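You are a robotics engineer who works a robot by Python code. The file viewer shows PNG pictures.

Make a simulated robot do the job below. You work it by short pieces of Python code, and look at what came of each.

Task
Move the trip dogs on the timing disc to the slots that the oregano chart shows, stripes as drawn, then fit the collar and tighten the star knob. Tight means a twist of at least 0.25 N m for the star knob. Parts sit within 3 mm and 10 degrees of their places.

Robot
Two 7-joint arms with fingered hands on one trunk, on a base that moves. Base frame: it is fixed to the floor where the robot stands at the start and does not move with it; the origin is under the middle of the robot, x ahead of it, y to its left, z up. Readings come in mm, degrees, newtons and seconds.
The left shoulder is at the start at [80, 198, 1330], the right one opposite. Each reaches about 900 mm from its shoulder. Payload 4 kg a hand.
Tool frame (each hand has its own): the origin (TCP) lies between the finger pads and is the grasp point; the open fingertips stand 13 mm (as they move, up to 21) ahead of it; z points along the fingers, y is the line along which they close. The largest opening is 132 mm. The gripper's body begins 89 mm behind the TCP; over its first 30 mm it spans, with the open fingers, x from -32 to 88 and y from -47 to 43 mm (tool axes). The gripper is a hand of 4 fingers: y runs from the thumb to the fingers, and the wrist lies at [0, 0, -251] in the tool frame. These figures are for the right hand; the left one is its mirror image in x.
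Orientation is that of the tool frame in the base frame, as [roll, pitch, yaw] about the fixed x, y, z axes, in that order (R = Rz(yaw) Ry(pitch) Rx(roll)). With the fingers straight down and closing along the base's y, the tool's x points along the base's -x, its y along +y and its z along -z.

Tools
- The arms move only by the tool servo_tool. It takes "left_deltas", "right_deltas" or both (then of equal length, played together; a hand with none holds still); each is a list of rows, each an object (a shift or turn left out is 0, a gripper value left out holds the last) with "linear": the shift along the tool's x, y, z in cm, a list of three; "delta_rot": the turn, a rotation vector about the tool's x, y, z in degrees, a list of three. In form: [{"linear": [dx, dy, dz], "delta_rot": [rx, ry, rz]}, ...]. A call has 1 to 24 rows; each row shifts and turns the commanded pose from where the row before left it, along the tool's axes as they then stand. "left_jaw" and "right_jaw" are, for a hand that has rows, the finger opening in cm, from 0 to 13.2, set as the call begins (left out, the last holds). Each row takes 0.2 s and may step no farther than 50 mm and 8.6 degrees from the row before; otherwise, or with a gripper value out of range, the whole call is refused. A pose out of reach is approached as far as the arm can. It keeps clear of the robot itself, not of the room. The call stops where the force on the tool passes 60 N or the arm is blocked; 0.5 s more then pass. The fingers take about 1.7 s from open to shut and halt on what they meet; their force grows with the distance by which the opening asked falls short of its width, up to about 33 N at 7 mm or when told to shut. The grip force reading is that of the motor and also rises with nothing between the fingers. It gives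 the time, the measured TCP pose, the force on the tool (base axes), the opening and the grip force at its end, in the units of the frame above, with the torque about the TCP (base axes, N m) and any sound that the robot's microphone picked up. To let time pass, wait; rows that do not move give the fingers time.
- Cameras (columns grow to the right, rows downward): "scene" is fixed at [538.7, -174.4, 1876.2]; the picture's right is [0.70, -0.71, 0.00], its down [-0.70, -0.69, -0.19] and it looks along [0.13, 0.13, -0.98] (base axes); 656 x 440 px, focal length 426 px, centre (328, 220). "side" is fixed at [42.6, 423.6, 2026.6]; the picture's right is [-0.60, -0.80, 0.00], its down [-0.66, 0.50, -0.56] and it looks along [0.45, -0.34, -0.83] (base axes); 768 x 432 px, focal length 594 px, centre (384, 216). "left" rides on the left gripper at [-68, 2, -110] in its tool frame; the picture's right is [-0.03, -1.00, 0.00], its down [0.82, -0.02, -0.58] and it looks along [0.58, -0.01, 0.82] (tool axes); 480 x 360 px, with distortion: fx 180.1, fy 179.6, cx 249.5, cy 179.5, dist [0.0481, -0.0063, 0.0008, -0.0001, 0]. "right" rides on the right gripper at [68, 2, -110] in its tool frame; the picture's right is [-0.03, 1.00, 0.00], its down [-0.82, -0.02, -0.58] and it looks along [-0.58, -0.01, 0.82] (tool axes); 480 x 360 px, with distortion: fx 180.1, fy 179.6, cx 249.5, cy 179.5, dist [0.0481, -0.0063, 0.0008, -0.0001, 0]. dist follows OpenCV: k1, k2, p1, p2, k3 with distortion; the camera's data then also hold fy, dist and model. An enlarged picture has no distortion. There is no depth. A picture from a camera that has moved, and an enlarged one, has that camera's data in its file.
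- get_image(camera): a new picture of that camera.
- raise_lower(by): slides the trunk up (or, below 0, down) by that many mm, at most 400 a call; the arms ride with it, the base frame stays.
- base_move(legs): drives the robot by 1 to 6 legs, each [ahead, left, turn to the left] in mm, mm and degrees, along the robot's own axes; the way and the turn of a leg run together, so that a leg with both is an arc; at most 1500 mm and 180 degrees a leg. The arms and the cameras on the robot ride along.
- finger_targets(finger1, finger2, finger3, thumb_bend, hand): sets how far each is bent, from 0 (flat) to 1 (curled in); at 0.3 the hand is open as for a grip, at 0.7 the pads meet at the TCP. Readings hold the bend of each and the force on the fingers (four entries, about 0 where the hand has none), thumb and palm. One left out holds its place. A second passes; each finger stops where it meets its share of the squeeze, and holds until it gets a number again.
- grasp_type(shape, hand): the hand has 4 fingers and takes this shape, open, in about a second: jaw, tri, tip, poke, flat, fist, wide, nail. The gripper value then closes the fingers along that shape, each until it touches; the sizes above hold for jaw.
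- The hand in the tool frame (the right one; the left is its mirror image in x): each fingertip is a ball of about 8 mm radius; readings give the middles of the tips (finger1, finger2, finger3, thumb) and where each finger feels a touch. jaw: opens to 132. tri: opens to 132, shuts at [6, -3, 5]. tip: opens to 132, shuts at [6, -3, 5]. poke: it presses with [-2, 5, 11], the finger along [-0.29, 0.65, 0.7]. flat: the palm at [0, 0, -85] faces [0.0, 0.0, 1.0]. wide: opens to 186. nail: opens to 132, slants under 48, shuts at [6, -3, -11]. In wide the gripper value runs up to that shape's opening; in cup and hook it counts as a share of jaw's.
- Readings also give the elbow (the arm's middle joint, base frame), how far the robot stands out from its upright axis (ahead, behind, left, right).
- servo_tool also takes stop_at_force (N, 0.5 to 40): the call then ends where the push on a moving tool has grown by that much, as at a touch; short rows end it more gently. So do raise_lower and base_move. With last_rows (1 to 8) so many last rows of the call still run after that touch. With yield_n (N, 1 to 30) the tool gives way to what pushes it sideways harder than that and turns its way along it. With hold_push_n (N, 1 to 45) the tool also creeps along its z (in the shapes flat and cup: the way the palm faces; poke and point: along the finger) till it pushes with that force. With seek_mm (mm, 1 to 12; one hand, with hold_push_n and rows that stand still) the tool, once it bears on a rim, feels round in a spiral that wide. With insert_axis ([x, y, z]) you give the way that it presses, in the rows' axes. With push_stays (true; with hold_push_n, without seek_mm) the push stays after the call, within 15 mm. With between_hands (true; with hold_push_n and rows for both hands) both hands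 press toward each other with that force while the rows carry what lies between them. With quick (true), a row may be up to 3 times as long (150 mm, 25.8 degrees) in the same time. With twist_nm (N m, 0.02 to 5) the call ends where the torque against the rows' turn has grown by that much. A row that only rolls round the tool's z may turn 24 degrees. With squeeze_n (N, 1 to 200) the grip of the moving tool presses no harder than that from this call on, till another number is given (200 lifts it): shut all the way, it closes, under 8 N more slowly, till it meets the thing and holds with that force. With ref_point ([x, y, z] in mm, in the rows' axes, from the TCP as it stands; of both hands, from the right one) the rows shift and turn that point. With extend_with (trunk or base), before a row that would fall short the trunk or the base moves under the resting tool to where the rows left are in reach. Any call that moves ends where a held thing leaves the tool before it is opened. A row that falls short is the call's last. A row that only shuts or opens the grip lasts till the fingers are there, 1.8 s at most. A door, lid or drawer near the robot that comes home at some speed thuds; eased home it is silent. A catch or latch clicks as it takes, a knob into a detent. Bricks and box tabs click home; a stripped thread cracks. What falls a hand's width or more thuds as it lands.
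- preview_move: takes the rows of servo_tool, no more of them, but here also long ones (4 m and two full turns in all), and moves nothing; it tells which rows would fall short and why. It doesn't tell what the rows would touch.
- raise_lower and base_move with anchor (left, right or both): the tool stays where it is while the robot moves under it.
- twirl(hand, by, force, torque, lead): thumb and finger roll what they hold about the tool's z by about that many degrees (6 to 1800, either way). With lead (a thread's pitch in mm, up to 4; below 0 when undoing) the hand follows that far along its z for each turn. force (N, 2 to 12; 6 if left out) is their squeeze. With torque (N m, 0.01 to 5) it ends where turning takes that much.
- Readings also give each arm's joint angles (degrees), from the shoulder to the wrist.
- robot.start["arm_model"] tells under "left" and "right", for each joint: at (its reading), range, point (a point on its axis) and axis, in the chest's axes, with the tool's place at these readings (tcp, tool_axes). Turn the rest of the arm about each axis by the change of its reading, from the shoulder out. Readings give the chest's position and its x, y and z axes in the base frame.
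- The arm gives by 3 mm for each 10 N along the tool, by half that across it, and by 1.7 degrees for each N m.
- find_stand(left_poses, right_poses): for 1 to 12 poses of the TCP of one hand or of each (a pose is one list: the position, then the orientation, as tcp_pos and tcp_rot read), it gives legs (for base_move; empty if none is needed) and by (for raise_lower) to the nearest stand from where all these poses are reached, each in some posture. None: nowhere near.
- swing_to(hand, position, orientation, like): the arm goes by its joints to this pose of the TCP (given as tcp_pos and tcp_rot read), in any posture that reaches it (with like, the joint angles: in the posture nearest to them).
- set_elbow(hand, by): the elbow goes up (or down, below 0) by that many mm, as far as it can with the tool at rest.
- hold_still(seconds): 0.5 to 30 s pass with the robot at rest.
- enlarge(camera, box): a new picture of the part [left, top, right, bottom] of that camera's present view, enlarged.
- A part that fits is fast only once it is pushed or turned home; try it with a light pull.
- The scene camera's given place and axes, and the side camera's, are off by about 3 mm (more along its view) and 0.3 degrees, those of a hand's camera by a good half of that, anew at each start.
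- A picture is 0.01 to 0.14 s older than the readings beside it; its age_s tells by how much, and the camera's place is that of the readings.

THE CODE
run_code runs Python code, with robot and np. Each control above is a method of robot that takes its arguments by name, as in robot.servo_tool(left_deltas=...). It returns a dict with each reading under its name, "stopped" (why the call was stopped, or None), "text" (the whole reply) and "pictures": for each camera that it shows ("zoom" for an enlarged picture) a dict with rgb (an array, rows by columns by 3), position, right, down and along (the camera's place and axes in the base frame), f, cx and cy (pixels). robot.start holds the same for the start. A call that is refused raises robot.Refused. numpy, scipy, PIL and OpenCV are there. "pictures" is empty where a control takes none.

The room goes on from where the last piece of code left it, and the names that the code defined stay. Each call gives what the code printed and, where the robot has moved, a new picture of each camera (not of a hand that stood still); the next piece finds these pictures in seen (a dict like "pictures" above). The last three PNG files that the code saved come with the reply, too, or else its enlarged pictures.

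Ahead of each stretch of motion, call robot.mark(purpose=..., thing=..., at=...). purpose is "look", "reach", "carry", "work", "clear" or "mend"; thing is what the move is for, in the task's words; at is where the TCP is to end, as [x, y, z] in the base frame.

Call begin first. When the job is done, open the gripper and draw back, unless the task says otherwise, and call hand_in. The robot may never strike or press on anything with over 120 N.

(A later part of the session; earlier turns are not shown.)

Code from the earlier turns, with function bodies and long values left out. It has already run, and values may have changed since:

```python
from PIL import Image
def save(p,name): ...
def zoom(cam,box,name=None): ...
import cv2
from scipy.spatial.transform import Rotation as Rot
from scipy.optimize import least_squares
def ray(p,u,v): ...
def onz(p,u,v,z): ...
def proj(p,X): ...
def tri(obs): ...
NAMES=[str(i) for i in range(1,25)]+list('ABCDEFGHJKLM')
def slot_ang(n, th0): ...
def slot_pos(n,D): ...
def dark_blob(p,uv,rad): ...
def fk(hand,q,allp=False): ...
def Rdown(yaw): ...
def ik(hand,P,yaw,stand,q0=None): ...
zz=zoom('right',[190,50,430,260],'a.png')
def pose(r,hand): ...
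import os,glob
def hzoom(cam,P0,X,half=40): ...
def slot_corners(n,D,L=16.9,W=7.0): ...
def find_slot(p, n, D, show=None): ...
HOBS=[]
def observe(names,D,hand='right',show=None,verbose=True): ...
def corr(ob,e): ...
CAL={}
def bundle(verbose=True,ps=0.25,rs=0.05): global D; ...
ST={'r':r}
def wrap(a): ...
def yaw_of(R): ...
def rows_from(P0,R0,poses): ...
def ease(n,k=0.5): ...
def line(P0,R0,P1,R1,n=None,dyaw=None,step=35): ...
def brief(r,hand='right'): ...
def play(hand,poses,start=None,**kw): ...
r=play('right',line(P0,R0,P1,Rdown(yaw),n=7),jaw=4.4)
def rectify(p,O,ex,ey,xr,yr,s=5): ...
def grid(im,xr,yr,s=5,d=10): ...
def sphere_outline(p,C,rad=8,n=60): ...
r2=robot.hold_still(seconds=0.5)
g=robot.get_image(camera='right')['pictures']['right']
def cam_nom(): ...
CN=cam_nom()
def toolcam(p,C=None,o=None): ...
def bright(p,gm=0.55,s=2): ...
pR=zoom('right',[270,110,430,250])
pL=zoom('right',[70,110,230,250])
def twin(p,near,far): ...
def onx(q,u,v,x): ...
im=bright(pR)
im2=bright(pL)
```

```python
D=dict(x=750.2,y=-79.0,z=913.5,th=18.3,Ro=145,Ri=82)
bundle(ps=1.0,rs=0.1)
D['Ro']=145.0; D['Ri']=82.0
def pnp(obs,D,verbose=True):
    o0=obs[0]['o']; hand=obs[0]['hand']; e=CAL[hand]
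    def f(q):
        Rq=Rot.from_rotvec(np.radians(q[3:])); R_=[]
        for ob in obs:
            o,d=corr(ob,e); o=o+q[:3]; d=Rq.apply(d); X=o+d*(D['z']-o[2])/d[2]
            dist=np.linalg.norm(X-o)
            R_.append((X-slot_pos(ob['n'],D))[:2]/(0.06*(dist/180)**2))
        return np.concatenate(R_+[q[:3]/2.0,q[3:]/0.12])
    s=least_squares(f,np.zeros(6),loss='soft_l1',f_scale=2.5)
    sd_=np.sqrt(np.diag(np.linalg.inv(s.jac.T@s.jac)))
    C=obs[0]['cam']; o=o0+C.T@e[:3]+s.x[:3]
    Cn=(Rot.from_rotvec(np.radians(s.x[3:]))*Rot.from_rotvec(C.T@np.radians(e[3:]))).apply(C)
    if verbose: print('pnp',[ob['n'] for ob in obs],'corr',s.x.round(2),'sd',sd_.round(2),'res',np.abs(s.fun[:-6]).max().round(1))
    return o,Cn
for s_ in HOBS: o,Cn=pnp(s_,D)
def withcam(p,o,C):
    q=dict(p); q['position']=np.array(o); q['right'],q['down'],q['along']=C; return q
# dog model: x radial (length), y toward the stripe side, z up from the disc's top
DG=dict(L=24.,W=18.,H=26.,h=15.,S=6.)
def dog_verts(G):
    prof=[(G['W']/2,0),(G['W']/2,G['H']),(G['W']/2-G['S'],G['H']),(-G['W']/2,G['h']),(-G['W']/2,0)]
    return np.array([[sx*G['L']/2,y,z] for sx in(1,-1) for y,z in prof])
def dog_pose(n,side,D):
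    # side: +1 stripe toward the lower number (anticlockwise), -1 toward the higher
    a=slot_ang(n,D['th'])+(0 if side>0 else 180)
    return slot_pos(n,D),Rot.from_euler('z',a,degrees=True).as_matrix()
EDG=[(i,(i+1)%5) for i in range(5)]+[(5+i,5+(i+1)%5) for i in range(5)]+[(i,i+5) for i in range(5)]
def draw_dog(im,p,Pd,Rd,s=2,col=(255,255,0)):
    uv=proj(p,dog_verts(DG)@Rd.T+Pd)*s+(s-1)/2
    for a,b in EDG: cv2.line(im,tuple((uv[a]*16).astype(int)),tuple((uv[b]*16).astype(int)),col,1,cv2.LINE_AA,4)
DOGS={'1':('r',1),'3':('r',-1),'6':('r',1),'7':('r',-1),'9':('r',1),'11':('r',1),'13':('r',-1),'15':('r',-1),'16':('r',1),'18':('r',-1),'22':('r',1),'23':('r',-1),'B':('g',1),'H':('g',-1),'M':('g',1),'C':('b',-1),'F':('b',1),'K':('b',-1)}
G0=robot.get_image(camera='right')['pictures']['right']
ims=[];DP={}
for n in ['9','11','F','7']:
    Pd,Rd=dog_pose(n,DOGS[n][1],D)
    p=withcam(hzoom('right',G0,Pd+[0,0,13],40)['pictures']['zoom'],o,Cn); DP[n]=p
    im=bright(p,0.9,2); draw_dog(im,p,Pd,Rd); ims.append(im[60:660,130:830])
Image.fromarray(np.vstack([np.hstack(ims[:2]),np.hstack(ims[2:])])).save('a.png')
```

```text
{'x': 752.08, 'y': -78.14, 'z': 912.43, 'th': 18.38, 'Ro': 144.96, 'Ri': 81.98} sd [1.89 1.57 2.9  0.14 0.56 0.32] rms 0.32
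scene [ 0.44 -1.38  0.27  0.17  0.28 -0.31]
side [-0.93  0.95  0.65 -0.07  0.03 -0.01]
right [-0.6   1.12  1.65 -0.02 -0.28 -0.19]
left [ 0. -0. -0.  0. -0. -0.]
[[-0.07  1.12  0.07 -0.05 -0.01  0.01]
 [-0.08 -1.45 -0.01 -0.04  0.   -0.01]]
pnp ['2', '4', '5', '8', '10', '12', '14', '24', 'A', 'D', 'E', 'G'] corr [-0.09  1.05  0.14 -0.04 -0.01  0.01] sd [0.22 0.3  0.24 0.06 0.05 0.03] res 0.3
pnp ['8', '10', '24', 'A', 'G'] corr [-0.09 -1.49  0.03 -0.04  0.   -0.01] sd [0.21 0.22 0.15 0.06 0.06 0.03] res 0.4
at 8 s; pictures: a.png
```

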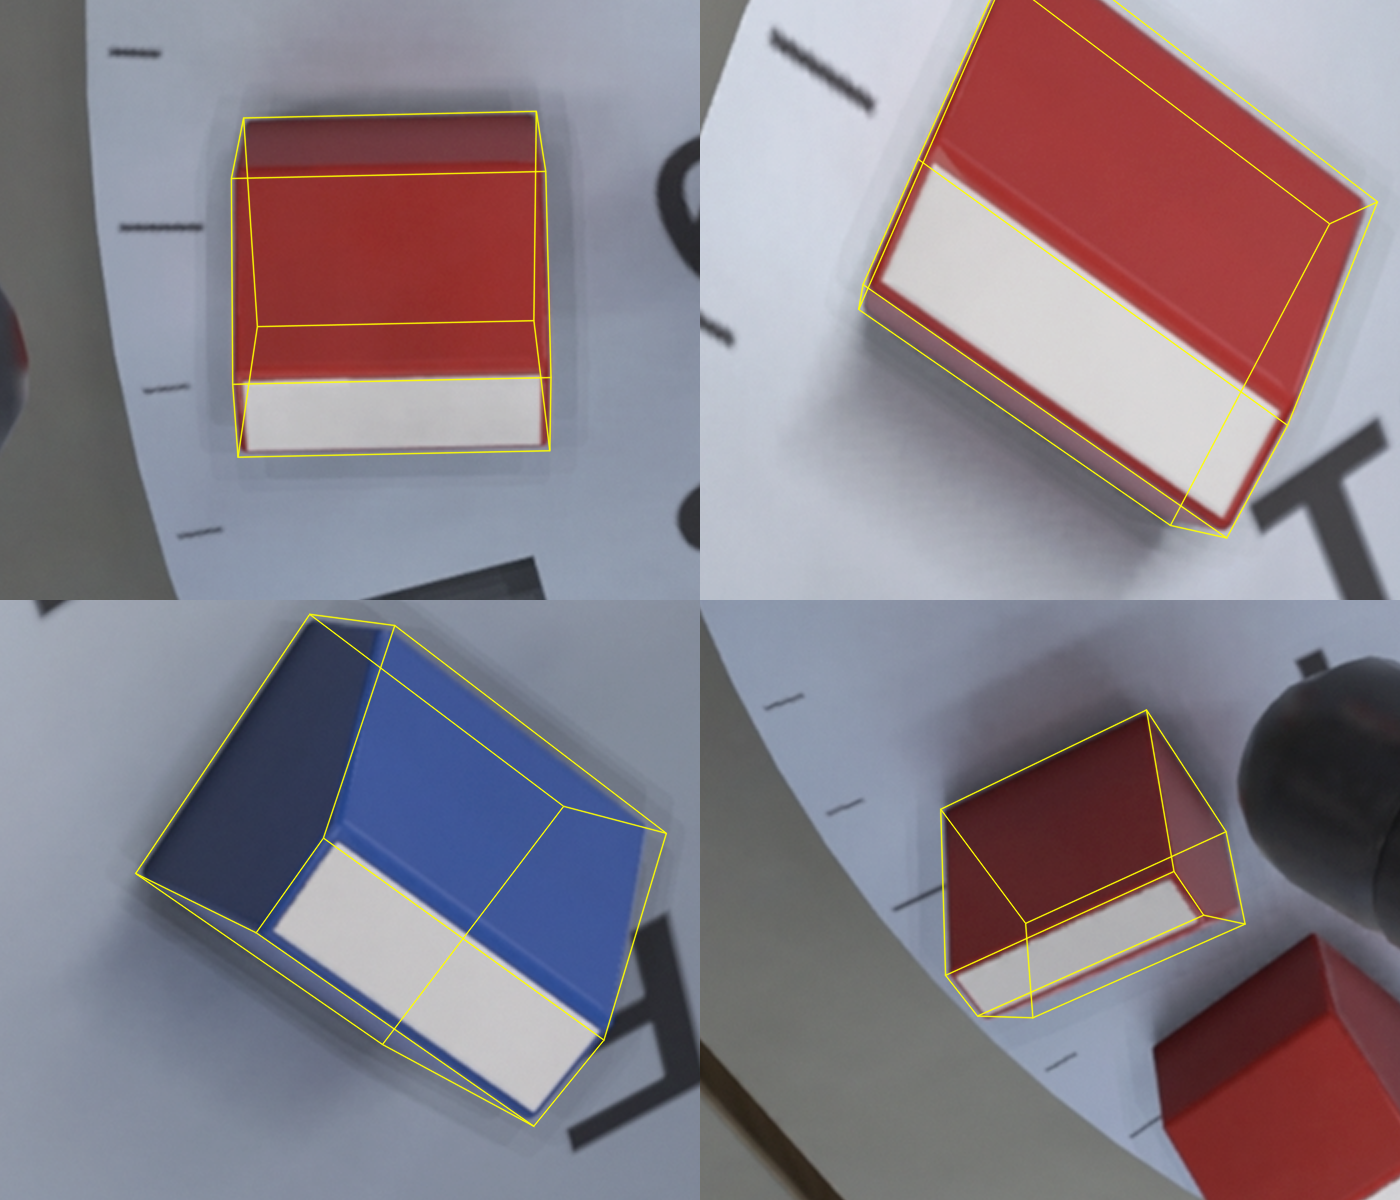

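```python
DG=dict(L=24.,W=18.,H=26.,h=12.,S=7.)
TARGET={'2':('r',-1),'4':('r',1),'5':('r',-1),'8':('r',1),'10':('r',-1),'13':('r',1),'14':('r',-1),'17':('r',1),'19':('r',1),'20':('r',1),'22':('r',-1),'24':('r',1),'A':('b',1),'E':('b',-1),'H':('b',-1),'C':('g',-1),'G':('g',1),'L':('g',1)}
GY,GZ=1.0,14.5
def grasp_pose(n,side,k,px,D):
    Pd,Rd=dog_pose(n,side,D); yaw=yaw_of(Rd)+90*k; Rt=Rdown(yaw)
    return Pd+Rd@[0,GY,GZ]-Rt@[px,0,5],yaw
def dog_dist(X):
    prof=np.array([(9,0),(9,26),(2,26),(-9,12),(-9,0)],float); q=X[:,1:]
    dm=np.full(len(X),1e9); inside=np.ones(len(X),bool)
    for i in range(5):
        a,b=prof[i],prof[(i+1)%5]; e=b-a; t=np.clip((q-a)@e/(e@e),0,1); dm=np.minimum(dm,np.linalg.norm(q-a-np.outer(t,e),axis=1))
        inside&=(e[0]*(q[:,1]-a[1])-e[1]*(q[:,0]-a[0]))>=0
    dm[inside]=0
    return np.hypot(dm,np.maximum(np.abs(X[:,0])-12,0))
def finger_balls(x,w):
    out=[]
    for s in(1,-1):
        y=w/2+8; a=np.array([x,s*y,5]); b=np.array([x,s*(y+15),-12.7]); c=np.array([x,s*(y+24.5),-43])
        out+=[(*(a+(b-a)*t),8+1.0*t) for t in np.linspace(0,1,7)]+[(*(b+(c-b)*t),9.5) for t in np.linspace(0,1,6)]
    return np.array(out)
WOPEN=35
CLR={}
for n in NAMES:
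  for side in(1,-1):
    for idle in(1,-1):
        k=1; px=-18*idle
        Pt,yaw=grasp_pose(n,side,k,px,D); B=np.vstack([finger_balls(18,WOPEN),finger_balls(-18,WOPEN),finger_balls(-px,15)])
        X=B[:,:3]@Rdown(yaw).T+Pt; d={}
        for m in NAMES:
            if m==n or np.linalg.norm(slot_pos(m,D)-Pt)>120: continue
            for sm in(1,-1):
                Pd,Rd=dog_pose(m,sm,D); c=(dog_dist((X-Pd)@Rd)-B[:,3]).min()
                if c<8: d[(m,sm)]=round(float(c),1)
        CLR[(n,side,idle)]=d
for key in [('9',1,1),('9',1,-1),('8',1,1),('8',1,-1),('E',1,1),('E',1,-1)]: print(key,CLR[key])
stand=(212,-126,18,1382)
J7={n:ik('right',slot_pos(n,D)+[0,0,20],198,stand)[0][6] for n in NAMES}
print({n:round(v) for n,v in J7.items()})
```

```text
('9', 1, 1) {('8', 1): -8.0, ('8', -1): -8.0, ('E', 1): 2.7, ('E', -1): 3.1}
('9', 1, -1) {('10', 1): -8.0, ('10', -1): -8.0, ('E', 1): 2.7, ('E', -1): 3.1}
('8', 1, 1) {('7', 1): -8.0, ('7', -1): -8.0}
('8', 1, -1) {('9', 1): -8.0, ('9', -1): -8.0, ('E', -1): 7.7}
('E', 1, 1) {('8', 1): -1.5, ('8', -1): 0.5, ('9', 1): 2.7, ('9', -1): 3.1, ('D', 1): -8.3, ('D', -1): -8.3}
('E', 1, -1) {('9', 1): 2.7, ('9', -1): 3.1, ('10', 1): -0.2, ('10', -1): -1.1, ('F', 1): -8.3, ('F', -1): -8.3}
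{'1': 62, '2': 57, '3': 50, '4': 44, '5': 40, '6': 37, '7': 35, '8': 32, '9': 31, '10': 32, '11': 36, '12': 41, '13': 48, '14': 55, '15': 62, '16': 66, '17': 70, '18': 71, '19': 71, '20': 69, '21': 68, '22': 68, '23': 68, '24': 66, 'A': 54, 'B': 49, 'C': 45, 'D': 42, 'E': 41, 'F': 44, 'G': 50, 'H': 57, 'J': 62, 'K': 64, 'L': 62, 'M': 58}
at 8 s; pictures: none, as the robot has not moved
```

```python
GP={(n,s,k,px):grasp_pose(n,s,k,px,D) for n in NAMES for s in(1,-1) for k in(1,-1) for px in(18,-18)}
def clear_of(n,s,idle,occ):
    c=9
    for (m,sm),v in CLR[(n,s,idle)].items():
        if occ.get(m)==sm: c=min(c,v)
    return c
def yaws(n,y):
    return [y+360*j for j in(-2,-1,0,1,2) if abs(J7[n]+198-(y+360*j))<150]
def tcost(P,y,Q,z): 
    d=np.hypot(P[0]-Q[0],P[1]-Q[1]); return max(d/150,abs(y-z)/42)+0.3*(d/150+abs(y-z)/42)
def search(dogs,todo,Pn,yn,width=1500,pxs=(18,-18),first=None):
    beam=[(0.,tuple(sorted(dogs.items())),frozenset(todo),tuple(Pn),yn,())]
    for step in range(len(todo)):
        nxt={}
        for cost,dg,td,Pc,yc,hist in beam:
            dg_=dict(dg); occ={n:v[1] for n,v in dg_.items()}
            for src,(col,s) in dg:
                if TARGET.get(src)==(col,s) and src not in td: continue
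                if step==0 and first and src!=first: continue
                occ2=dict(occ); del occ2[src]
                for k in(1,-1):
                  for px in pxs:
                    idle=-int(np.sign(px*k)); c1=clear_of(src,s,idle,occ2)
                    if c1<2: continue
                    P1,y1=GP[(src,s,k,px)]
                    for ya in yaws(src,y1):
                        ca=tcost(Pc,yc,P1,ya)+(0.3 if c1<4 else 0)
                        if ca>5.5: continue
                        for dst in td:
                            if TARGET[dst][0]!=col or dst in occ2: continue
                            s2=TARGET[dst][1]; c2=clear_of(dst,s2,idle,occ2)
                            if c2<2: continue
                            P2,y2=GP[(dst,s2,k,px)]
                            for yb in yaws(dst,y2):
                                if abs(yb-ya)>181: continue
                                cb=tcost(P1,ya,P2,yb)+(0.3 if c2<4 else 0)
                                d2=dict(dg_); del d2[src]; d2[dst]=(col,s2); key=(tuple(sorted(d2.items())),dst,round(yb),px)
                                tot=cost+ca+cb
                                if key not in nxt or nxt[key][0]>tot: nxt[key]=(tot,key[0],td-{dst},tuple(P2),yb,hist+((src,s,dst,s2,k,px,round(ya,1),round(yb,1),c1,c2),))
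        def heur(b):
            h=0; d=dict(b[1])
            for dst in b[2]:
                col,s2=TARGET[dst]; best=9
                for src,(c,s) in d.items():
                    if c==col and not(TARGET.get(src)==(c,s) and src not in b[2]): best=min(best,HC[(src,s,dst)])
                h+=best
            return b[0]+h
        cand=sorted(nxt.values(),key=lambda b:b[0])[:width*12]
        beam=sorted(cand,key=heur)[:width]
    return beam[0]
HC={(src,s,dst):tcost(GP[(src,s,1,18)][0],0,GP[(dst,TARGET[dst][1],1,18)][0],wrap(GP[(src,s,1,18)][1]-GP[(dst,TARGET[dst][1],1,18)][1])) for src in NAMES for s in(1,-1) for dst in TARGET}
import time; t0=time.time()
best=search(DOGS,set(TARGET),(726,-219),168.4,width=400,first='9')
print(time.time()-t0,best[0])
for h in best[5]: print(h)
```

```text
Traceback (most recent call last):
  File "code23", line 54, in <module>
    best=search(DOGS,set(TARGET),(726,-219),168.4,width=400,first='9')
  File "code23", line 51, in search
    return beam[0]
           ~~~~^^^
IndexError: list index out of range
at 8 s; pictures: none, as the robot has not moved
```

```python
def search(dogs,todo,Pn,yn,width=1500,pxs=(18,-18),first=None,bonus=1.0):
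    beam=[(0.,tuple(sorted(dogs.items())),frozenset(todo),tuple(Pn),yn,())]
    HM={}
    def hstate(dg,td):
        if (dg,td) in HM: return HM[(dg,td)]
        d=dict(dg); fin={n:v[1] for n,v in d.items() if n in TARGET and n not in td}
        rest=[(n,c,s) for n,(c,s) in d.items() if n not in fin]; h=0
        for dst in td:
            if max(clear_of(dst,TARGET[dst][1],i,fin) for i in(1,-1))<2: h=1e3
        for n,c,s in rest:
            if max(clear_of(n,s,i,fin) for i in(1,-1))<2: h=1e3
        if h==0:
            from scipy.optimize import linear_sum_assignment as lsa
            for col in 'rgb':
                A=[(n,s) for n,c,s in rest if c==col]; B=[t for t in td if TARGET[t][0]==col]
                if A:
                    M=np.array([[HC[(n,s,t)] for t in B] for n,s in A]); i,j=lsa(M); h+=M[i,j].sum()+(bonus*len(A) if col!='r' else 0)
        HM[(dg,td)]=h; return h
    for step in range(len(todo)):
        nxt={}
        for cost,dg,td,Pc,yc,hist in beam:
            dg_=dict(dg); occ={n:v[1] for n,v in dg_.items()}
            for src,(col,s) in dg:
                if src in TARGET and src not in td: continue
                if step==0 and first and src!=first: continue
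                occ2=dict(occ); del occ2[src]
                for k in(1,-1):
                  for px in pxs:
                    idle=-int(np.sign(px*k)); c1=clear_of(src,s,idle,occ2)
                    if c1<2: continue
                    P1,y1=GP[(src,s,k,px)]
                    for ya in yaws(src,y1):
                        ca=tcost(Pc,yc,P1,ya)+(0.3 if c1<4 else 0)
                        if ca>6.5: continue
                        for dst in td:
                            if TARGET[dst][0]!=col or dst in occ2: continue
                            s2=TARGET[dst][1]; c2=clear_of(dst,s2,idle,occ2)
                            if c2<2: continue
                            P2,y2=GP[(dst,s2,k,px)]
                            d2=dict(dg_); del d2[src]; d2[dst]=(col,s2); dg2=tuple(sorted(d2.items()))
                            for yb in yaws(dst,y2):
                                if abs(yb-ya)>181: continue
                                tot=cost+ca+tcost(P1,ya,P2,yb)+(0.3 if c2<4 else 0); key=(dg2,dst,round(yb),px)
                                if key not in nxt or nxt[key][0]>tot: nxt[key]=(tot,dg2,td-{dst},tuple(P2),yb,hist+((src,s,dst,s2,k,px,round(ya,1),round(yb,1),c1,c2),))
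        beam=[b for b in sorted(nxt.values(),key=lambda b:b[0]+hstate(b[1],b[2]))[:width] if hstate(b[1],b[2])<999]
    return beam[0]
t0=time.time()
best=search(DOGS,set(TARGET),(726,-219),168.4,width=600,first='9',bonus=0.5)
print(time.time()-t0,best[0])
for h in best[5]: print(h)
```

```text
Traceback (most recent call last):
  File "code24", line 49, in <module>
    best=search(DOGS,set(TARGET),(726,-219),168.4,width=600,first='9',bonus=0.5)
  File "code24", line 47, in search
    return beam[0]
           ~~~~^^^
IndexError: list index out of range
at 8 s; pictures: none, as the robot has not moved
```

```python
for n,(c,s) in list(DOGS.items())+list(TARGET.items()):
    print(n,c,s,[[m for m,v in CLR[(n,s,i)].items() if v<2] for i in(1,-1)])
```

```text
1 r 1 [[('24', 1), ('24', -1)], [('2', 1), ('2', -1)]]
3 r -1 [[('4', 1), ('4', -1)], [('2', 1), ('2', -1)]]
6 r 1 [[('5', 1), ('5', -1)], [('7', 1), ('7', -1)]]
7 r -1 [[('8', 1), ('8', -1)], [('6', 1), ('6', -1)]]
9 r 1 [[('8', 1), ('8', -1)], [('10', 1), ('10', -1)]]
11 r 1 [[('10', 1), ('10', -1)], [('12', 1), ('12', -1)]]
13 r -1 [[('14', 1), ('14', -1)], [('12', 1), ('12', -1)]]
15 r -1 [[('16', 1), ('16', -1)], [('14', 1), ('14', -1)]]
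16 r 1 [[('15', 1), ('15', -1)], [('17', 1), ('17', -1)]]
18 r -1 [[('19', 1), ('19', -1)], [('17', 1), ('17', -1)]]
22 r 1 [[('21', 1), ('21', -1)], [('23', 1), ('23', -1)]]
23 r -1 [[('24', 1), ('24', -1)], [('22', 1), ('22', -1)]]
B g 1 [[('2', 1), ('2', -1), ('A', 1), ('A', -1)], [('4', 1), ('4', -1), ('C', 1), ('C', -1)]]
H g -1 [[('16', 1), ('16', -1), ('J', 1), ('J', -1)], [('14', 1), ('14', -1), ('G', 1), ('G', -1)]]
M g 1 [[('22', 1), ('22', -1), ('L', 1), ('L', -1)], [('24', 1), ('24', -1), ('A', 1), ('A', -1)]]
C b -1 [[('6', 1), ('6', -1), ('D', 1), ('D', -1)], [('4', 1), ('4', -1), ('B', 1), ('B', -1)]]
F b 1 [[('10', 1), ('10', -1), ('E', 1), ('E', -1)], [('12', 1), ('12', -1), ('G', 1), ('G', -1)]]
K b -1 [[('20', 1), ('20', -1), ('L', 1), ('L', -1)], [('18', 1), ('18', -1), ('J', 1), ('J', -1)]]
2 r -1 [[('3', 1), ('3', -1)], [('1', 1), ('1', -1)]]
4 r 1 [[('3', 1), ('3', -1)], [('5', 1), ('5', -1)]]
5 r -1 [[('6', 1), ('6', -1)], [('4', 1), ('4', -1)]]
8 r 1 [[('7', 1), ('7', -1)], [('9', 1), ('9', -1)]]
10 r -1 [[('11', 1), ('11', -1)], [('9', 1), ('9', -1)]]
13 r 1 [[('12', 1), ('12', -1)], [('14', 1), ('14', -1)]]
14 r -1 [[('15', 1), ('15', -1)], [('13', 1), ('13', -1)]]
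17 r 1 [[('16', 1), ('16', -1)], [('18', 1), ('18', -1)]]
19 r 1 [[('18', 1), ('18', -1)], [('20', 1), ('20', -1)]]
20 r 1 [[('19', 1), ('19', -1)], [('21', 1), ('21', -1)]]
22 r -1 [[('23', 1), ('23', -1)], [('21', 1), ('21', -1)]]
24 r 1 [[('23', 1), ('23', -1)], [('1', 1), ('1', -1)]]
A b 1 [[('24', 1), ('24', -1), ('M', 1), ('M', -1)], [('2', 1), ('2', -1), ('B', 1), ('B', -1)]]
E b -1 [[('10', 1), ('10', -1), ('F', 1), ('F', -1)], [('8', 1), ('8', -1), ('D', 1), ('D', -1)]]
H b -1 [[('16', 1), ('16', -1), ('J', 1), ('J', -1)], [('14', 1), ('14', -1), ('G', 1), ('G', -1)]]
C g -1 [[('6', 1), ('6', -1), ('D', 1), ('D', -1)], [('4', 1), ('4', -1), ('B', 1), ('B', -1)]]
G g 1 [[('12', 1), ('12', -1), ('F', 1), ('F', -1)], [('14', 1), ('14', -1), ('H', 1), ('H', -1)]]
L g 1 [[('20', 1), ('20', -1), ('K', 1), ('K', -1)], [('22', 1), ('22', -1), ('M', 1), ('M', -1)]]
at 8 s; pictures: none, as the robot has not moved
```

```python
from scipy.optimize import linear_sum_assignment as lsa
def search(dogs,todo,Pn,yn,width=1500,pxs=(18,-18),first=None,bonus=1.0):
    beam=[(0.,tuple(sorted(dogs.items())),frozenset(todo),tuple(Pn),yn,())]
    HM={}
    def hstate(dg,td):
        if (dg,td) in HM: return HM[(dg,td)]
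        d=dict(dg); fin={n:v[1] for n,v in d.items() if n in TARGET and n not in td}
        rest=[(n,c,s) for n,(c,s) in d.items() if n not in fin]; h=0
        okd={t:{i for i in(1,-1) if clear_of(t,TARGET[t][1],i,fin)>=2} for t in td}
        oks={n:{i for i in(1,-1) if clear_of(n,s,i,fin)>=2} for n,c,s in rest}
        for col in 'rgb':
            A=[(n,s) for n,c,s in rest if c==col]; B=[t for t in td if TARGET[t][0]==col]
            if A:
                M=np.array([[HC[(n,s,t)] if okd[t]&oks[n] else 1e3 for t in B] for n,s in A]); i,j=lsa(M); h+=M[i,j].sum()+(bonus*len(A) if col!='r' else 0)
        HM[(dg,td)]=h; return h
    for step in range(len(todo)):
        nxt={}
        for cost,dg,td,Pc,yc,hist in beam:
            dg_=dict(dg); occ={n:v[1] for n,v in dg_.items()}
            for src,(col,s) in dg:
                if src in TARGET and src not in td: continue
                if step==0 and first and src!=first: continue
                occ2=dict(occ); del occ2[src]
                for k in(1,-1):
                  for px in pxs:
                    idle=-int(np.sign(px*k)); c1=clear_of(src,s,idle,occ2)
                    if c1<2: continue
                    P1,y1=GP[(src,s,k,px)]
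                    for ya in yaws(src,y1):
                        ca=tcost(Pc,yc,P1,ya)+(0.3 if c1<4 else 0)
                        if ca>6.5: continue
                        for dst in td:
                            if TARGET[dst][0]!=col or dst in occ2: continue
                            s2=TARGET[dst][1]; c2=clear_of(dst,s2,idle,occ2)
                            if c2<2: continue
                            P2,y2=GP[(dst,s2,k,px)]
                            d2=dict(dg_); del d2[src]; d2[dst]=(col,s2); dg2=tuple(sorted(d2.items()))
                            for yb in yaws(dst,y2):
                                if abs(yb-ya)>181: continue
                                tot=cost+ca+tcost(P1,ya,P2,yb)+(0.3 if c2<4 else 0); key=(dg2,dst,round(yb),px)
                                if key not in nxt or nxt[key][0]>tot: nxt[key]=(tot,dg2,td-{dst},tuple(P2),yb,hist+((src,s,dst,s2,k,px,round(ya,1),round(yb,1),c1,c2),))
        nb=[b for b in sorted(nxt.values(),key=lambda b:b[0]+hstate(b[1],b[2]))[:width] if hstate(b[1],b[2])<999]
        if not nb: print('dead at',step,beam[0][2],beam[0][5]); return None
        beam=nb
    return beam[0]
for bonus in (0.5,1.5):
    t0=time.time()
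    b_=search(DOGS,set(TARGET),(726,-219),168.4,width=400,first='9',bonus=bonus)
    if b_:
        best=b_; print(time.time()-t0,best[0])
        for h in best[5]: print(h)
```

```text
dead at 16 frozenset({'C', '4'}) (('9', 1, '8', 1, -1, -18, np.float64(168.4), np.float64(183.4), 9, 9), ('H', -1, 'G', 1, -1, -18, np.float64(258.4), np.float64(108.4), 2.7, 3.1), ('13', -1, '19', 1, 1, 18, np.float64(108.4), np.float64(198.4), 3.1, 3.1), ('18', -1, '14', -1, -1, -18, np.float64(213.4), np.float64(273.4), 9, 7.7), ('11', 1, '13', 1, 1, -18, np.float64(318.4), np.float64(288.4), 2.7, 2.7), ('F', 1, 'E', -1, 1, -18, np.float64(318.4), np.float64(168.4), 9, 9), ('16', 1, '17', 1, 1, 18, np.float64(243.4), np.float64(228.4), 9, 9), ('K', -1, 'H', -1, -1, 18, np.float64(198.4), np.float64(258.4), 3.1, 2.7), ('1', 1, '20', 1, -1, -18, np.float64(288.4), np.float64(363.4), 9, 9), ('22', 1, '10', -1, -1, 18, np.float64(333.4), np.float64(333.4), 9, 9), ('M', 1, 'L', 1, -1, -18, np.float64(318.4), np.float64(348.4), 3.1, 9), ('23', -1, '2', -1, 1, 18, np.float64(318.4), np.float64(273.4), 9, 9), ('6', 1, '22', -1, -1, 18, np.float64(213.4), np.float64(153.4), 9, 9), ('3', -1, '5', -1, 1, -18, np.float64(258.4), np.float64(228.4), 3.1, 2.7), ('C', -1, 'A', 1, 1, -18, np.float64(228.4), np.float64(108.4), 2.7, 9), ('7', -1, '24', 1, 1, 18, np.float64(198.4), np.float64(123.4), 9, 9))
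dead at 16 frozenset({'C', '4'}) (('9', 1, '8', 1, -1, -18, np.float64(168.4), np.float64(183.4), 9, 9), ('H', -1, 'G', 1, -1, -18, np.float64(258.4), np.float64(108.4), 2.7, 3.1), ('13', -1, '19', 1, 1, 18, np.float64(108.4), np.float64(198.4), 3.1, 3.1), ('18', -1, '14', -1, -1, -18, np.float64(213.4), np.float64(273.4), 9, 7.7), ('11', 1, '13', 1, 1, -18, np.float64(318.4), np.float64(288.4), 2.7, 2.7), ('F', 1, 'E', -1, 1, -18, np.float64(318.4), np.float64(168.4), 9, 9), ('16', 1, '17', 1, 1, 18, np.float64(243.4), np.float64(228.4), 9, 9), ('K', -1, 'H', -1, -1, 18, np.float64(198.4), np.float64(258.4), 3.1, 2.7), ('1', 1, '20', 1, -1, -18, np.float64(288.4), np.float64(363.4), 9, 9), ('22', 1, '10', -1, -1, 18, np.float64(333.4), np.float64(333.4), 9, 9), ('M', 1, 'L', 1, -1, -18, np.float64(318.4), np.float64(348.4), 3.1, 9), ('23', -1, '2', -1, 1, 18, np.float64(318.4), np.float64(273.4), 9, 9), ('6', 1, '22', -1, -1, 18, np.float64(213.4), np.float64(153.4), 9, 9), ('3', -1, '5', -1, 1, -18, np.float64(258.4), np.float64(228.4), 3.1, 2.7), ('C', -1, 'A', 1, 1, -18, np.float64(228.4), np.float64(108.4), 2.7, 9), ('7', -1, '24', 1, 1, 18, np.float64(198.4), np.float64(123.4), 9, 9))
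at 8 s; pictures: none, as the robot has not moved
```

```python
def tcost(P,y,Q,z): 
    d=np.hypot(P[0]-Q[0],P[1]-Q[1]); return max(d/100,abs(y-z)/45)+0.5*(d/100+abs(y-z)/45)
HC={}
for src in NAMES:
  for s in(1,-1):
    for dst in TARGET:
        c=1e3
        for k in(1,-1):
            P1,y1=GP[(src,s,k,18)]; P2,y2=GP[(dst,TARGET[dst][1],k,18)]
            for ya in yaws(src,y1):
                for yb in yaws(dst,y2):
                    if abs(ya-yb)<=181: c=min(c,tcost(slot_pos(src,D),ya,slot_pos(dst,D),yb))
        HC[(src,s,dst)]=c
RES=[]
for bonus in (0.3,1.5):
    t0=time.time()
    b_=search(DOGS,set(TARGET),(726,-219),168.4,width=900,first='9',bonus=bonus)
    if b_:
        RES.append(b_); print(time.time()-t0,b_[0])
        for h in b_[5]: print([x if isinstance(x,str) else float(x) for x in h])
```

```text
dead at 15 frozenset({'L', '20', 'H'}) (('9', 1, '8', 1, -1, -18, np.float64(168.4), np.float64(183.4), 9, 9), ('F', 1, 'E', -1, 1, -18, np.float64(318.4), np.float64(168.4), 2.7, 9), ('B', 1, 'G', 1, -1, 18, np.float64(258.4), np.float64(108.4), 3.1, 3.1), ('13', -1, '19', 1, 1, 18, np.float64(108.4), np.float64(198.4), 3.1, 3.1), ('18', -1, '10', -1, -1, -18, np.float64(213.4), np.float64(333.4), 9, 9), ('11', 1, '13', 1, 1, 18, np.float64(318.4), np.float64(288.4), 9, 2.7), ('16', 1, '17', 1, 1, 18, np.float64(243.4), np.float64(228.4), 9, 9), ('15', -1, '14', -1, -1, 18, np.float64(258.4), np.float64(273.4), 2.7, 9), ('C', -1, 'A', 1, 1, 18, np.float64(228.4), np.float64(108.4), 9, 2.7), ('3', -1, '2', -1, 1, -18, np.float64(258.4), np.float64(273.4), 9, 9), ('6', 1, '4', 1, -1, 18, np.float64(213.4), np.float64(243.4), 9, 9), ('22', 1, '5', -1, 1, -18, np.float64(153.4), np.float64(228.4), 9, 9), ('M', 1, 'C', -1, 1, -18, np.float64(138.4), np.float64(228.4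), 3.1, 2.7), ('23', -1, '22', -1, 1, -18, np.float64(318.4), np.float64(333.4), 9, 9), ('1', 1, '24', 1, -1, 18, np.float64(288.4), np.float64(303.4), 2.7, 9))
dead at 15 frozenset({'L', '20', 'H'}) (('9', 1, '8', 1, -1, -18, np.float64(168.4), np.float64(183.4), 9, 9), ('F', 1, 'E', -1, 1, -18, np.float64(318.4), np.float64(168.4), 2.7, 9), ('B', 1, 'G', 1, -1, 18, np.float64(258.4), np.float64(108.4), 3.1, 3.1), ('13', -1, '19', 1, 1, 18, np.float64(108.4), np.float64(198.4), 3.1, 3.1), ('18', -1, '10', -1, -1, -18, np.float64(213.4), np.float64(333.4), 9, 9), ('11', 1, '13', 1, 1, 18, np.float64(318.4), np.float64(288.4), 9, 2.7), ('16', 1, '17', 1, 1, 18, np.float64(243.4), np.float64(228.4), 9, 9), ('15', -1, '14', -1, -1, 18, np.float64(258.4), np.float64(273.4), 2.7, 9), ('C', -1, 'A', 1, 1, 18, np.float64(228.4), np.float64(108.4), 9, 2.7), ('3', -1, '2', -1, 1, -18, np.float64(258.4), np.float64(273.4), 9, 9), ('6', 1, '4', 1, -1, 18, np.float64(213.4), np.float64(243.4), 9, 9), ('22', 1, '5', -1, 1, -18, np.float64(153.4), np.float64(228.4), 9, 9), ('M', 1, 'C', -1, 1, -18, np.float64(138.4), np.float64(228.4), 3.1, 2.7), ('23', -1, '22', -1, 1, -18, np.float64(318.4), np.float64(333.4), 9, 9), ('1', 1, '24', 1, -1, 18, np.float64(288.4), np.float64(303.4), 2.7, 9))
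at 8 s; pictures: none, as the robot has not moved
```

```python
import random,math
def plan_sa(dogs,todo,Pn,yn,first=None,secs=25,seed=0,init=None):
    rnd=random.Random(seed)
    srcs=[n for n in dogs if not(n in TARGET and n not in todo)]
    VAR={}
    def tc(P,y,Q,z):
        d=math.hypot(P[0]-Q[0],P[1]-Q[1])/100; a=abs(y-z)/45; return max(d,a)+0.5*(d+a)
    for src in srcs:
        col,s=dogs[src]
        for dst in todo:
            if TARGET[dst][0]!=col: continue
            L=[]
            for k in(1,-1):
                for px in(18,-18):
                    P1,y1=GP[(src,s,k,px)]; P2,y2=GP[(dst,TARGET[dst][1],k,px)]
                    for ya in yaws(src,y1):
                        for yb in yaws(dst,y2):
                            if abs(ya-yb)<=181: L.append((k,px,-int(np.sign(px*k)),tuple(P1[:2].tolist()),float(ya),tuple(P2[:2].tolist()),float(yb),tc(P1,ya,P2,yb)))
            VAR[(src,dst)]=L
    def ev(seq,trace=False):
        occ={n:v[1] for n,v in dogs.items()}; st=[(0.,Pn,yn,())]; pen=0
        if first and seq[0][0]!=first: pen+=20
        for src,dst in seq:
            s=dogs[src][1]; s2=TARGET[dst][1]; occ.pop(src,None)
            if dst in occ: pen+=30
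            cl={i:(clear_of(src,s,i,occ),clear_of(dst,s2,i,occ)) for i in(1,-1)}
            ns=[]
            for k,px,idle,P1,ya,P2,yb,c in VAR[(src,dst)]:
                c1,c2=cl[idle]; c+=(15 if c1<2 else 0.3 if c1<4 else 0)+(15 if c2<2 else 0.3 if c2<4 else 0)
                b=min((x[0]+tc(x[1],x[2],P1,ya),x[3]) for x in st)
                ns.append((b[0]+c,P2,yb,b[1]+((src,s,dst,s2,k,px,round(ya,1),round(yb,1),c1,c2),) if trace else ()))
            if ns: st=ns
            else: pen+=40
            occ[dst]=s2
        b=min(st); return (b[0]+pen,b[3]) if trace else b[0]+pen
    seq=list(init); cur=ev(seq); best=(cur,list(seq)); t0=time.time(); n=len(seq)
    while (f:=(time.time()-t0)/secs)<1:
        T=2.5*(0.1/2.5)**f; s2=list(seq); u=rnd.random(); i,j=rnd.randrange(n),rnd.randrange(n)
        if u<0.35: s2.insert(j,s2.pop(i))
        elif u<0.5: i,j=min(i,j),max(i,j); s2[i:j+1]=s2[i:j+1][::-1]
        elif u<0.7: m=rnd.randint(2,5); blk=s2[i:i+m]; del s2[i:i+m]; j=min(j,len(s2)); s2[j:j]=blk
        else:
            if i==j or dogs[s2[i][0]][0]!=dogs[s2[j][0]][0]: continue
            (a,b),(c,d)=s2[i],s2[j]
            s2[i],s2[j]=((a,d),(c,b)) if rnd.random()<.5 else ((c,b),(a,d))
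        c=ev(s2)
        if c<cur or rnd.random()<math.exp((cur-c)/T): seq,cur=s2,c
        if cur<best[0]: best=(cur,list(seq))
    return ev(best[1],True)
init=[('9','8'),('7','5'),('6','4'),('C','E'),('B','C'),('3','2'),('F','A'),('1','24'),('M','L'),('22','20'),('23','22'),('18','19'),('H','G'),('K','H'),('16','17'),('15','14'),('13','10'),('11','13')]
RES=[plan_sa(DOGS,set(TARGET),(726,-219),168.4,first='9',secs=18,seed=s,init=init) for s in range(3)]
RES.sort()
print([round(x[0],1) for x in RES])
for h in RES[0][1]: print(h)
```

```text
[np.float64(109.5), np.float64(116.3), np.float64(128.5)]
('9', 1, '8', 1, -1, -18, 168.4, 183.4, 9, 9)
('F', 1, 'E', -1, 1, -18, 318.4, 168.4, 2.7, 9)
('H', -1, 'G', 1, -1, -18, 258.4, 108.4, 2.7, 3.1)
('13', -1, '10', -1, 1, 18, 108.4, 153.4, 3.1, 9)
('11', 1, '13', 1, -1, -18, 138.4, 108.4, 9, 2.7)
('16', 1, '19', 1, 1, 18, 243.4, 198.4, 9, 3.1)
('K', -1, 'H', -1, -1, 18, 198.4, 258.4, 3.1, 2.7)
('B', 1, 'L', 1, -1, 18, 258.4, 348.4, 3.1, 9)
('18', -1, '17', 1, 1, 18, 393.4, 228.4, 9, 9)
('15', -1, '14', -1, -1, 18, 258.4, 273.4, 2.7, 9)
('C', -1, 'A', 1, 1, 18, 228.4, 108.4, 9, 2.7)
('M', 1, 'C', -1, 1, 18, 138.4, 228.4, -8.3, 9)
('3', -1, '2', -1, 1, -18, 258.4, 273.4, 9, 9)
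('6', 1, '4', 1, -1, 18, 213.4, 243.4, 9, 9)
('7', -1, '20', 1, 1, 18, 198.4, 183.4, 9, 9)
('22', 1, '5', -1, 1, -18, 153.4, 228.4, 9, 2.7)
('23', -1, '22', -1, 1, -18, 318.4, 333.4, 9, 9)
('1', 1, '24', 1, -1, 18, 288.4, 303.4, 2.7, 9)
at 8 s; pictures: none, as the robot has not moved
```

```python
print(os.cpu_count())
def handeye(hand='right'):
    e=CAL[hand]; C0=CN if hand=='right' else CNL; o0=np.array([68,2,-110.]) if hand=='right' else np.array([-68,2,-110.])
    return o0+C0.T@e[:3], Rot.from_rotvec(C0.T@np.radians(e[3:])).apply(C0)
def tool_from_cam(o,C,hand='right'):
    oe,Ce=handeye(hand); Rt=C.T@Ce; U,_,Vt=np.linalg.svd(Rt); Rt=U@Vt
    return o-Rt@oe,Rt
def rpy(R): return Rot.from_matrix(R).as_euler('xyz',degrees=True).round(2)
Pm,Rm=tool_from_cam(o,Cn); print('measured',Pm.round(2),rpy(Rm))
Pg,yg=grasp_pose('9',1,-1,-18,D); Rg=Rdown(yg); print('grasp',Pg.round(2),yg)
def descend_path(Pm,Rm,Pg,Rg,zs=(0.85,0.62,0.4,0.2,0.07,0),fs=(0.55,0.92,1,1,1,1)):
    dr=Rot.from_matrix(Rm.T@Rg).as_rotvec(); out=[]
    for z,f in zip(zs,fs):
        Q=Pm+(Pg-Pm)*f; Q[2]=Pg[2]+(Pm[2]-Pg[2])*z; out.append((Q,Rm@Rot.from_rotvec(dr*f).as_matrix()))
    return out
robot.mark(purpose='reach',thing='red trip dog in slot 9',at=Pg.round().tolist())
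r=play('right',descend_path(Pm,Rm,Pg,Rg),start=(Pm,Rm),jaw=3.5,stop_at_force=6)
print(r['right_fingertips'])
def locate(dogs=None,hand='right',verbose=True,keep=True):
    dogs=DOGS if dogs is None else dogs
    ob=observe([n for n in NAMES if n not in dogs],D,hand=hand,verbose=False)
    if not ob: print('no slots'); return None
    o,C=pnp(ob,D,verbose); Pm,Rm=tool_from_cam(o,C,hand)
    ST['cam']=(o,C); ST['m']=(Pm,Rm)
    if verbose: print('measured',Pm.round(2),rpy(Rm))
    return Pm,Rm
locate()
p=withcam(zoom('right',[190,130,310,230]),*ST['cam']); im=bright(p,0.7); draw_dog(im,p,*dog_pose('9',1,D)); Image.fromarray(im).save('a.png')
```

```text
2
measured [ 726.03 -218.81  981.83] [179.76   0.   168.45]
grasp [ 706.22 -216.74  931.93] -191.6203508210276
t 10.2 stop None pos [706.2, -218.1, 931.2] rot [-179.9, -0.3, 168.5] F [0.5, -0.6, -1.0] T [-0.03, -0.03, 0.0] w 35.5 g 0.0
[[17.4, 25.8, 4.8], [-18.4, 25.4, 4.9], [-17.7, -24.9, 5.4], [19.1, -26.3, 5.5]]
pnp ['8', '10', 'A', 'G'] corr [ 0.33  0.24 -0.62  0.03  0.08 -0.01] sd [0.09 0.12 0.09 0.04 0.04 0.03] res 0.5
measured [ 706.18 -217.12  931.93] [-179.76   -0.31  168.4 ]
at 10 s; pictures: scene, right, side, a.png
```

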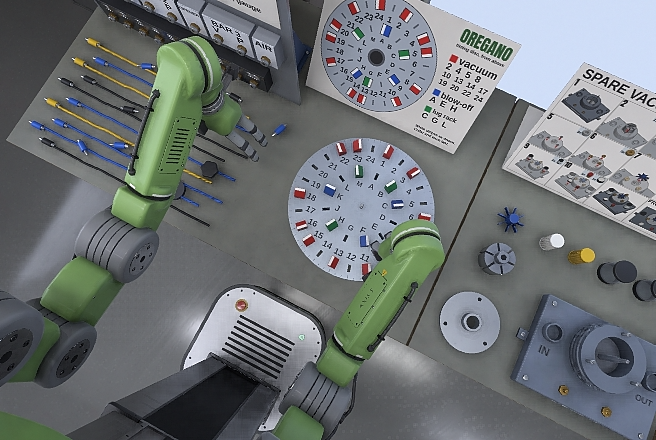

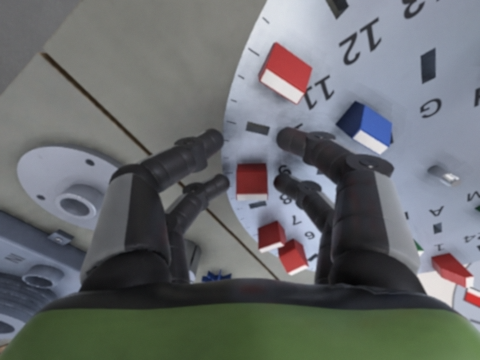

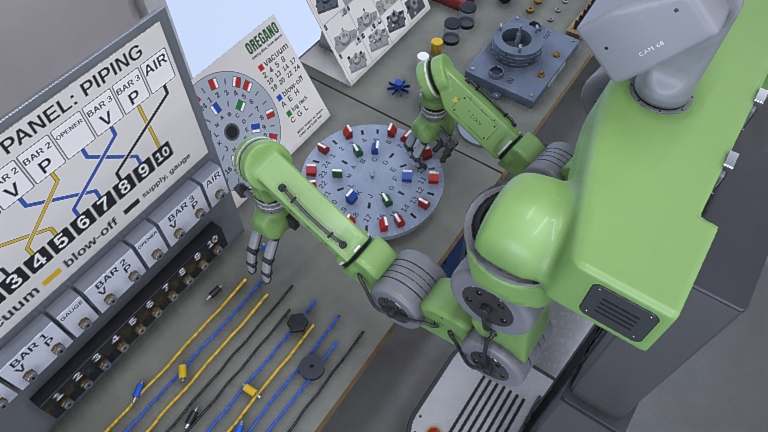

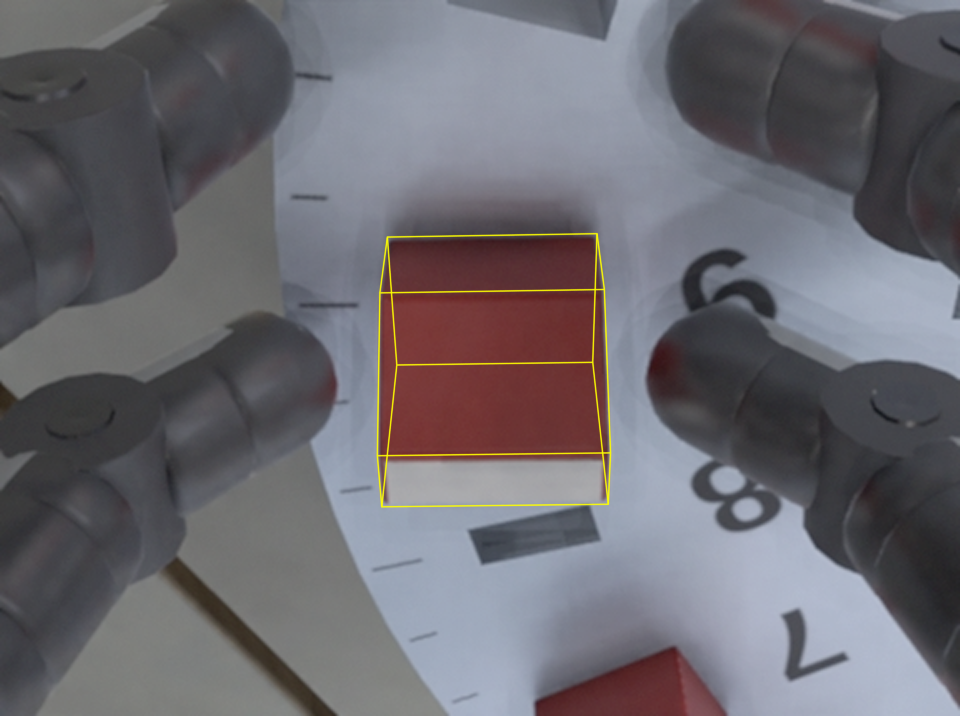

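```python
SG=dict(x=11.3,y0=2.9,y1=8.4,z=26.1,L=11.9,W=8.9)
def feats(p,col):
    g=cv2.GaussianBlur(np.asarray(p['rgb']).astype(np.float32),(0,0),0.9)
    i='rgb'.index(col); oth=g[...,0] if col!='r' else (g[...,1]+g[...,2])/2
    return (g[...,i]-oth)/(g[...,i]+oth+12), g.min(2)/255.
def samp(F,uv): return cv2.remap(F,uv[...,0].astype(np.float32),uv[...,1].astype(np.float32),cv2.INTER_LINEAR,borderMode=cv2.BORDER_REPLICATE)
def dog_edges(S,cl):
    # cl: camera place in the dog's frame. returns (a, b, inner point, kind)
    E=[]; x,y0,y1,z=S['x'],S['y0'],S['y1'],S['z']; c=np.array([0,(y0+y1)/2,z])
    q=np.array([[x,y0,z],[x,y1,z],[-x,y1,z],[-x,y0,z]])
    for i in range(4): E.append((q[i],q[(i+1)%4],c,1))
    V=dog_verts(dict(L=2*S['L'],W=2*S['W'],H=26,h=12,S=7)); ctr=np.array([0,1,10.])
    faces={'p':[0,1,2,3,4],'m':[5,6,7,8,9]}; faces.update({i:[i,(i+1)%5,5+(i+1)%5,5+i] for i in range(5)})
    vis={}
    for k,f in faces.items():
        n=np.cross(V[f[1]]-V[f[0]],V[f[2]]-V[f[0]]); n*=np.sign(n@(V[f[0]]-ctr)); vis[k]=n@(cl-V[f[0]])>0
    for a,b in EDG:
        fs=[k for k,f in faces.items() if a in f and b in f]
        if vis[fs[0]]!=vis[fs[1]] and 1 not in fs: E.append((V[a],V[b],ctr,0))
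    return E
def fit_dog(p,Pd,Rd,col,prior=(2,2,1.0,6,3,3),held=False,S=None,free_S=False,show=None,verbose=True):
    S=dict(SG if S is None else S); F=feats(p,col); q=np.zeros(6); keys=['x','y0','y1','L','W']
    def T(q): return Pd+Rd@q[:3]+Rd@np.array([0,GY,GZ])-Rd@Rot.from_rotvec(np.radians(q[3:6])).as_matrix()@np.array([0,GY,GZ]), Rd@Rot.from_rotvec(np.radians(q[3:6])).as_matrix()
    ts=np.linspace(0.12,0.88,12)
    for rng in (16,8,4,3):
        P_,R_=T(q); cl=R_.T@(p['position']-P_); M=[]
        for j,(a,b,c,kind) in enumerate(dog_edges(S,cl)):
            X=a+np.outer(ts,b-a); uv=proj(p,X@R_.T+P_); e=uv[-1]-uv[0]
            if np.linalg.norm(e)<6: continue
            n=np.array([e[1],-e[0]])/np.linalg.norm(e); n*=np.sign(n@(uv.mean(0)-proj(p,R_@c+P_)[0]))
            s=np.arange(-rng-1,rng+1.01,0.25); pr=samp(F[kind],uv[:,None,:]+s[None,:,None]*n)
            gr=-(pr[:,4:]-pr[:,:-4]); sc_=s[2:-2]
            for i in range(len(ts)):
                if held and kind==0 and abs(X[i,0])>11 and abs(b[0]-a[0])<1:
                    ball=np.array([np.sign(X[i,0])*20,GY,GZ]); dv=X[i]-cl; dv/=np.linalg.norm(dv)
                    if np.linalg.norm(np.cross(ball-cl,dv))<9.3: continue
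                m=np.argmax(gr[i])
                if gr[i,m]<(0.03 if kind==0 else 0.03) or m in(0,len(sc_)-1): continue
                w=np.clip(gr[i,max(0,m-8):m+9]-0.4*gr[i,m],0,None); off=(w*sc_[max(0,m-8):m+9]).sum()/w.sum()
                M.append((j,ts[i],uv[i]+off*n,n))
        J=np.array([m[0] for m in M]); tt=np.array([m[1] for m in M]); U=np.array([m[2] for m in M]); N=np.array([m[3] for m in M])
        def f(x):
            S2=dict(S)
            if free_S: S2.update(zip(keys,x[6:]))
            E=dog_edges(S2,cl); A=np.array([e[0] for e in E])[J]; B=np.array([e[1] for e in E])[J]
            P2,R2=T(x); uv=proj(p,(A+(B-A)*tt[:,None])@R2.T+P2)
            return np.concatenate([((uv-U)*N).sum(1)/0.6,x[:6]/np.array(prior)])
        s_=least_squares(f,np.concatenate([q,[S[k] for k in keys]]) if free_S else q,loss='soft_l1'); q=s_.x[:6]
        if free_S: S.update(zip(keys,s_.x[6:]))
    P_,R_=T(q); rms=0.6*np.sqrt(np.mean(s_.fun[:-6]**2))
    if verbose: print('dog fit',q.round(2),'n',len(M),'rms px',rms.round(2),{k:round(float(S[k]),2) for k in keys} if free_S else '')
    if show:
        im=bright(p,0.7); draw_dog(im,p,P_,R_)
        for u,v in U: cv2.circle(im,(int(u*2+1),int(v*2+1)),2,(0,255,255),-1)
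        Image.fromarray(im).save(show)
    return P_,R_,q,rms
G1=robot.get_image(camera='right')['pictures']['right']
for n in ['9','11','F','7']:
    Pd,Rd=dog_pose(n,DOGS[n][1],D)
    p=withcam(hzoom('right',G1,Pd+[0,0,13],40)['pictures']['zoom'],*ST['cam'])
    fit_dog(p,Pd,Rd,DOGS[n][0],prior=(.3,.3,.03,.03,.03,.5),free_S=True)
    fit_dog(DP[n],Pd,Rd,DOGS[n][0],prior=(.3,.3,.03,.03,.03,.5),free_S=True)
    fit_dog(p,Pd,Rd,DOGS[n][0],show='a.png' if n=='9' else None)
```

```text
dog fit [-0.01  0.03  0.   -0.   -0.    0.09] n 96 rms px 0.52 {'x': 11.25, 'y0': 2.85, 'y1': 10.31, 'L': 11.79, 'W': 8.57}
dog fit [-0.03 -0.5  -0.    0.    0.   -0.06] n 108 rms px 0.22 {'x': 11.25, 'y0': 3.22, 'y1': 8.86, 'L': 11.79, 'W': 8.25}
dog fit [-0.    0.74 -0.78  0.58  0.    0.1 ] n 96 rms px 0.28 
dog fit [-0.04 -0.08  0.   -0.   -0.12  0.09] n 84 rms px 0.56 {'x': 11.25, 'y0': 2.88, 'y1': 8.55, 'L': 11.82, 'W': 8.89}
Traceback (most recent call last):
  File "code30", line 63, in <module>
    fit_dog(DP[n],Pd,Rd,DOGS[n][0],prior=(.3,.3,.03,.03,.03,.5),free_S=True)
    ~~~~~~~^^^^^^^^^^^^^^^^^^^^^^^^^^^^^^^^^^^^^^^^^^^^^^^^^^^^^^^^^^^^^^^^^
  File "code30", line 49, in fit_dog
    s_=least_squares(f,np.concatenate([q,[S[k] for k in keys]]) if free_S else q,loss='soft_l1'); q=s_.x[:6]
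  File "code30", line 46, in f
    E=dog_edges(S2,cl); A=np.array([e[0] for e in E])[J]; B=np.array([e[1] for e in E])[J]
                          ~~~~~~~~~~~~~~~~~~~~~~~~~~~^^^
IndexError: index 7 is out of bounds for axis 0 with size 7
at 10 s; pictures: a.png
```

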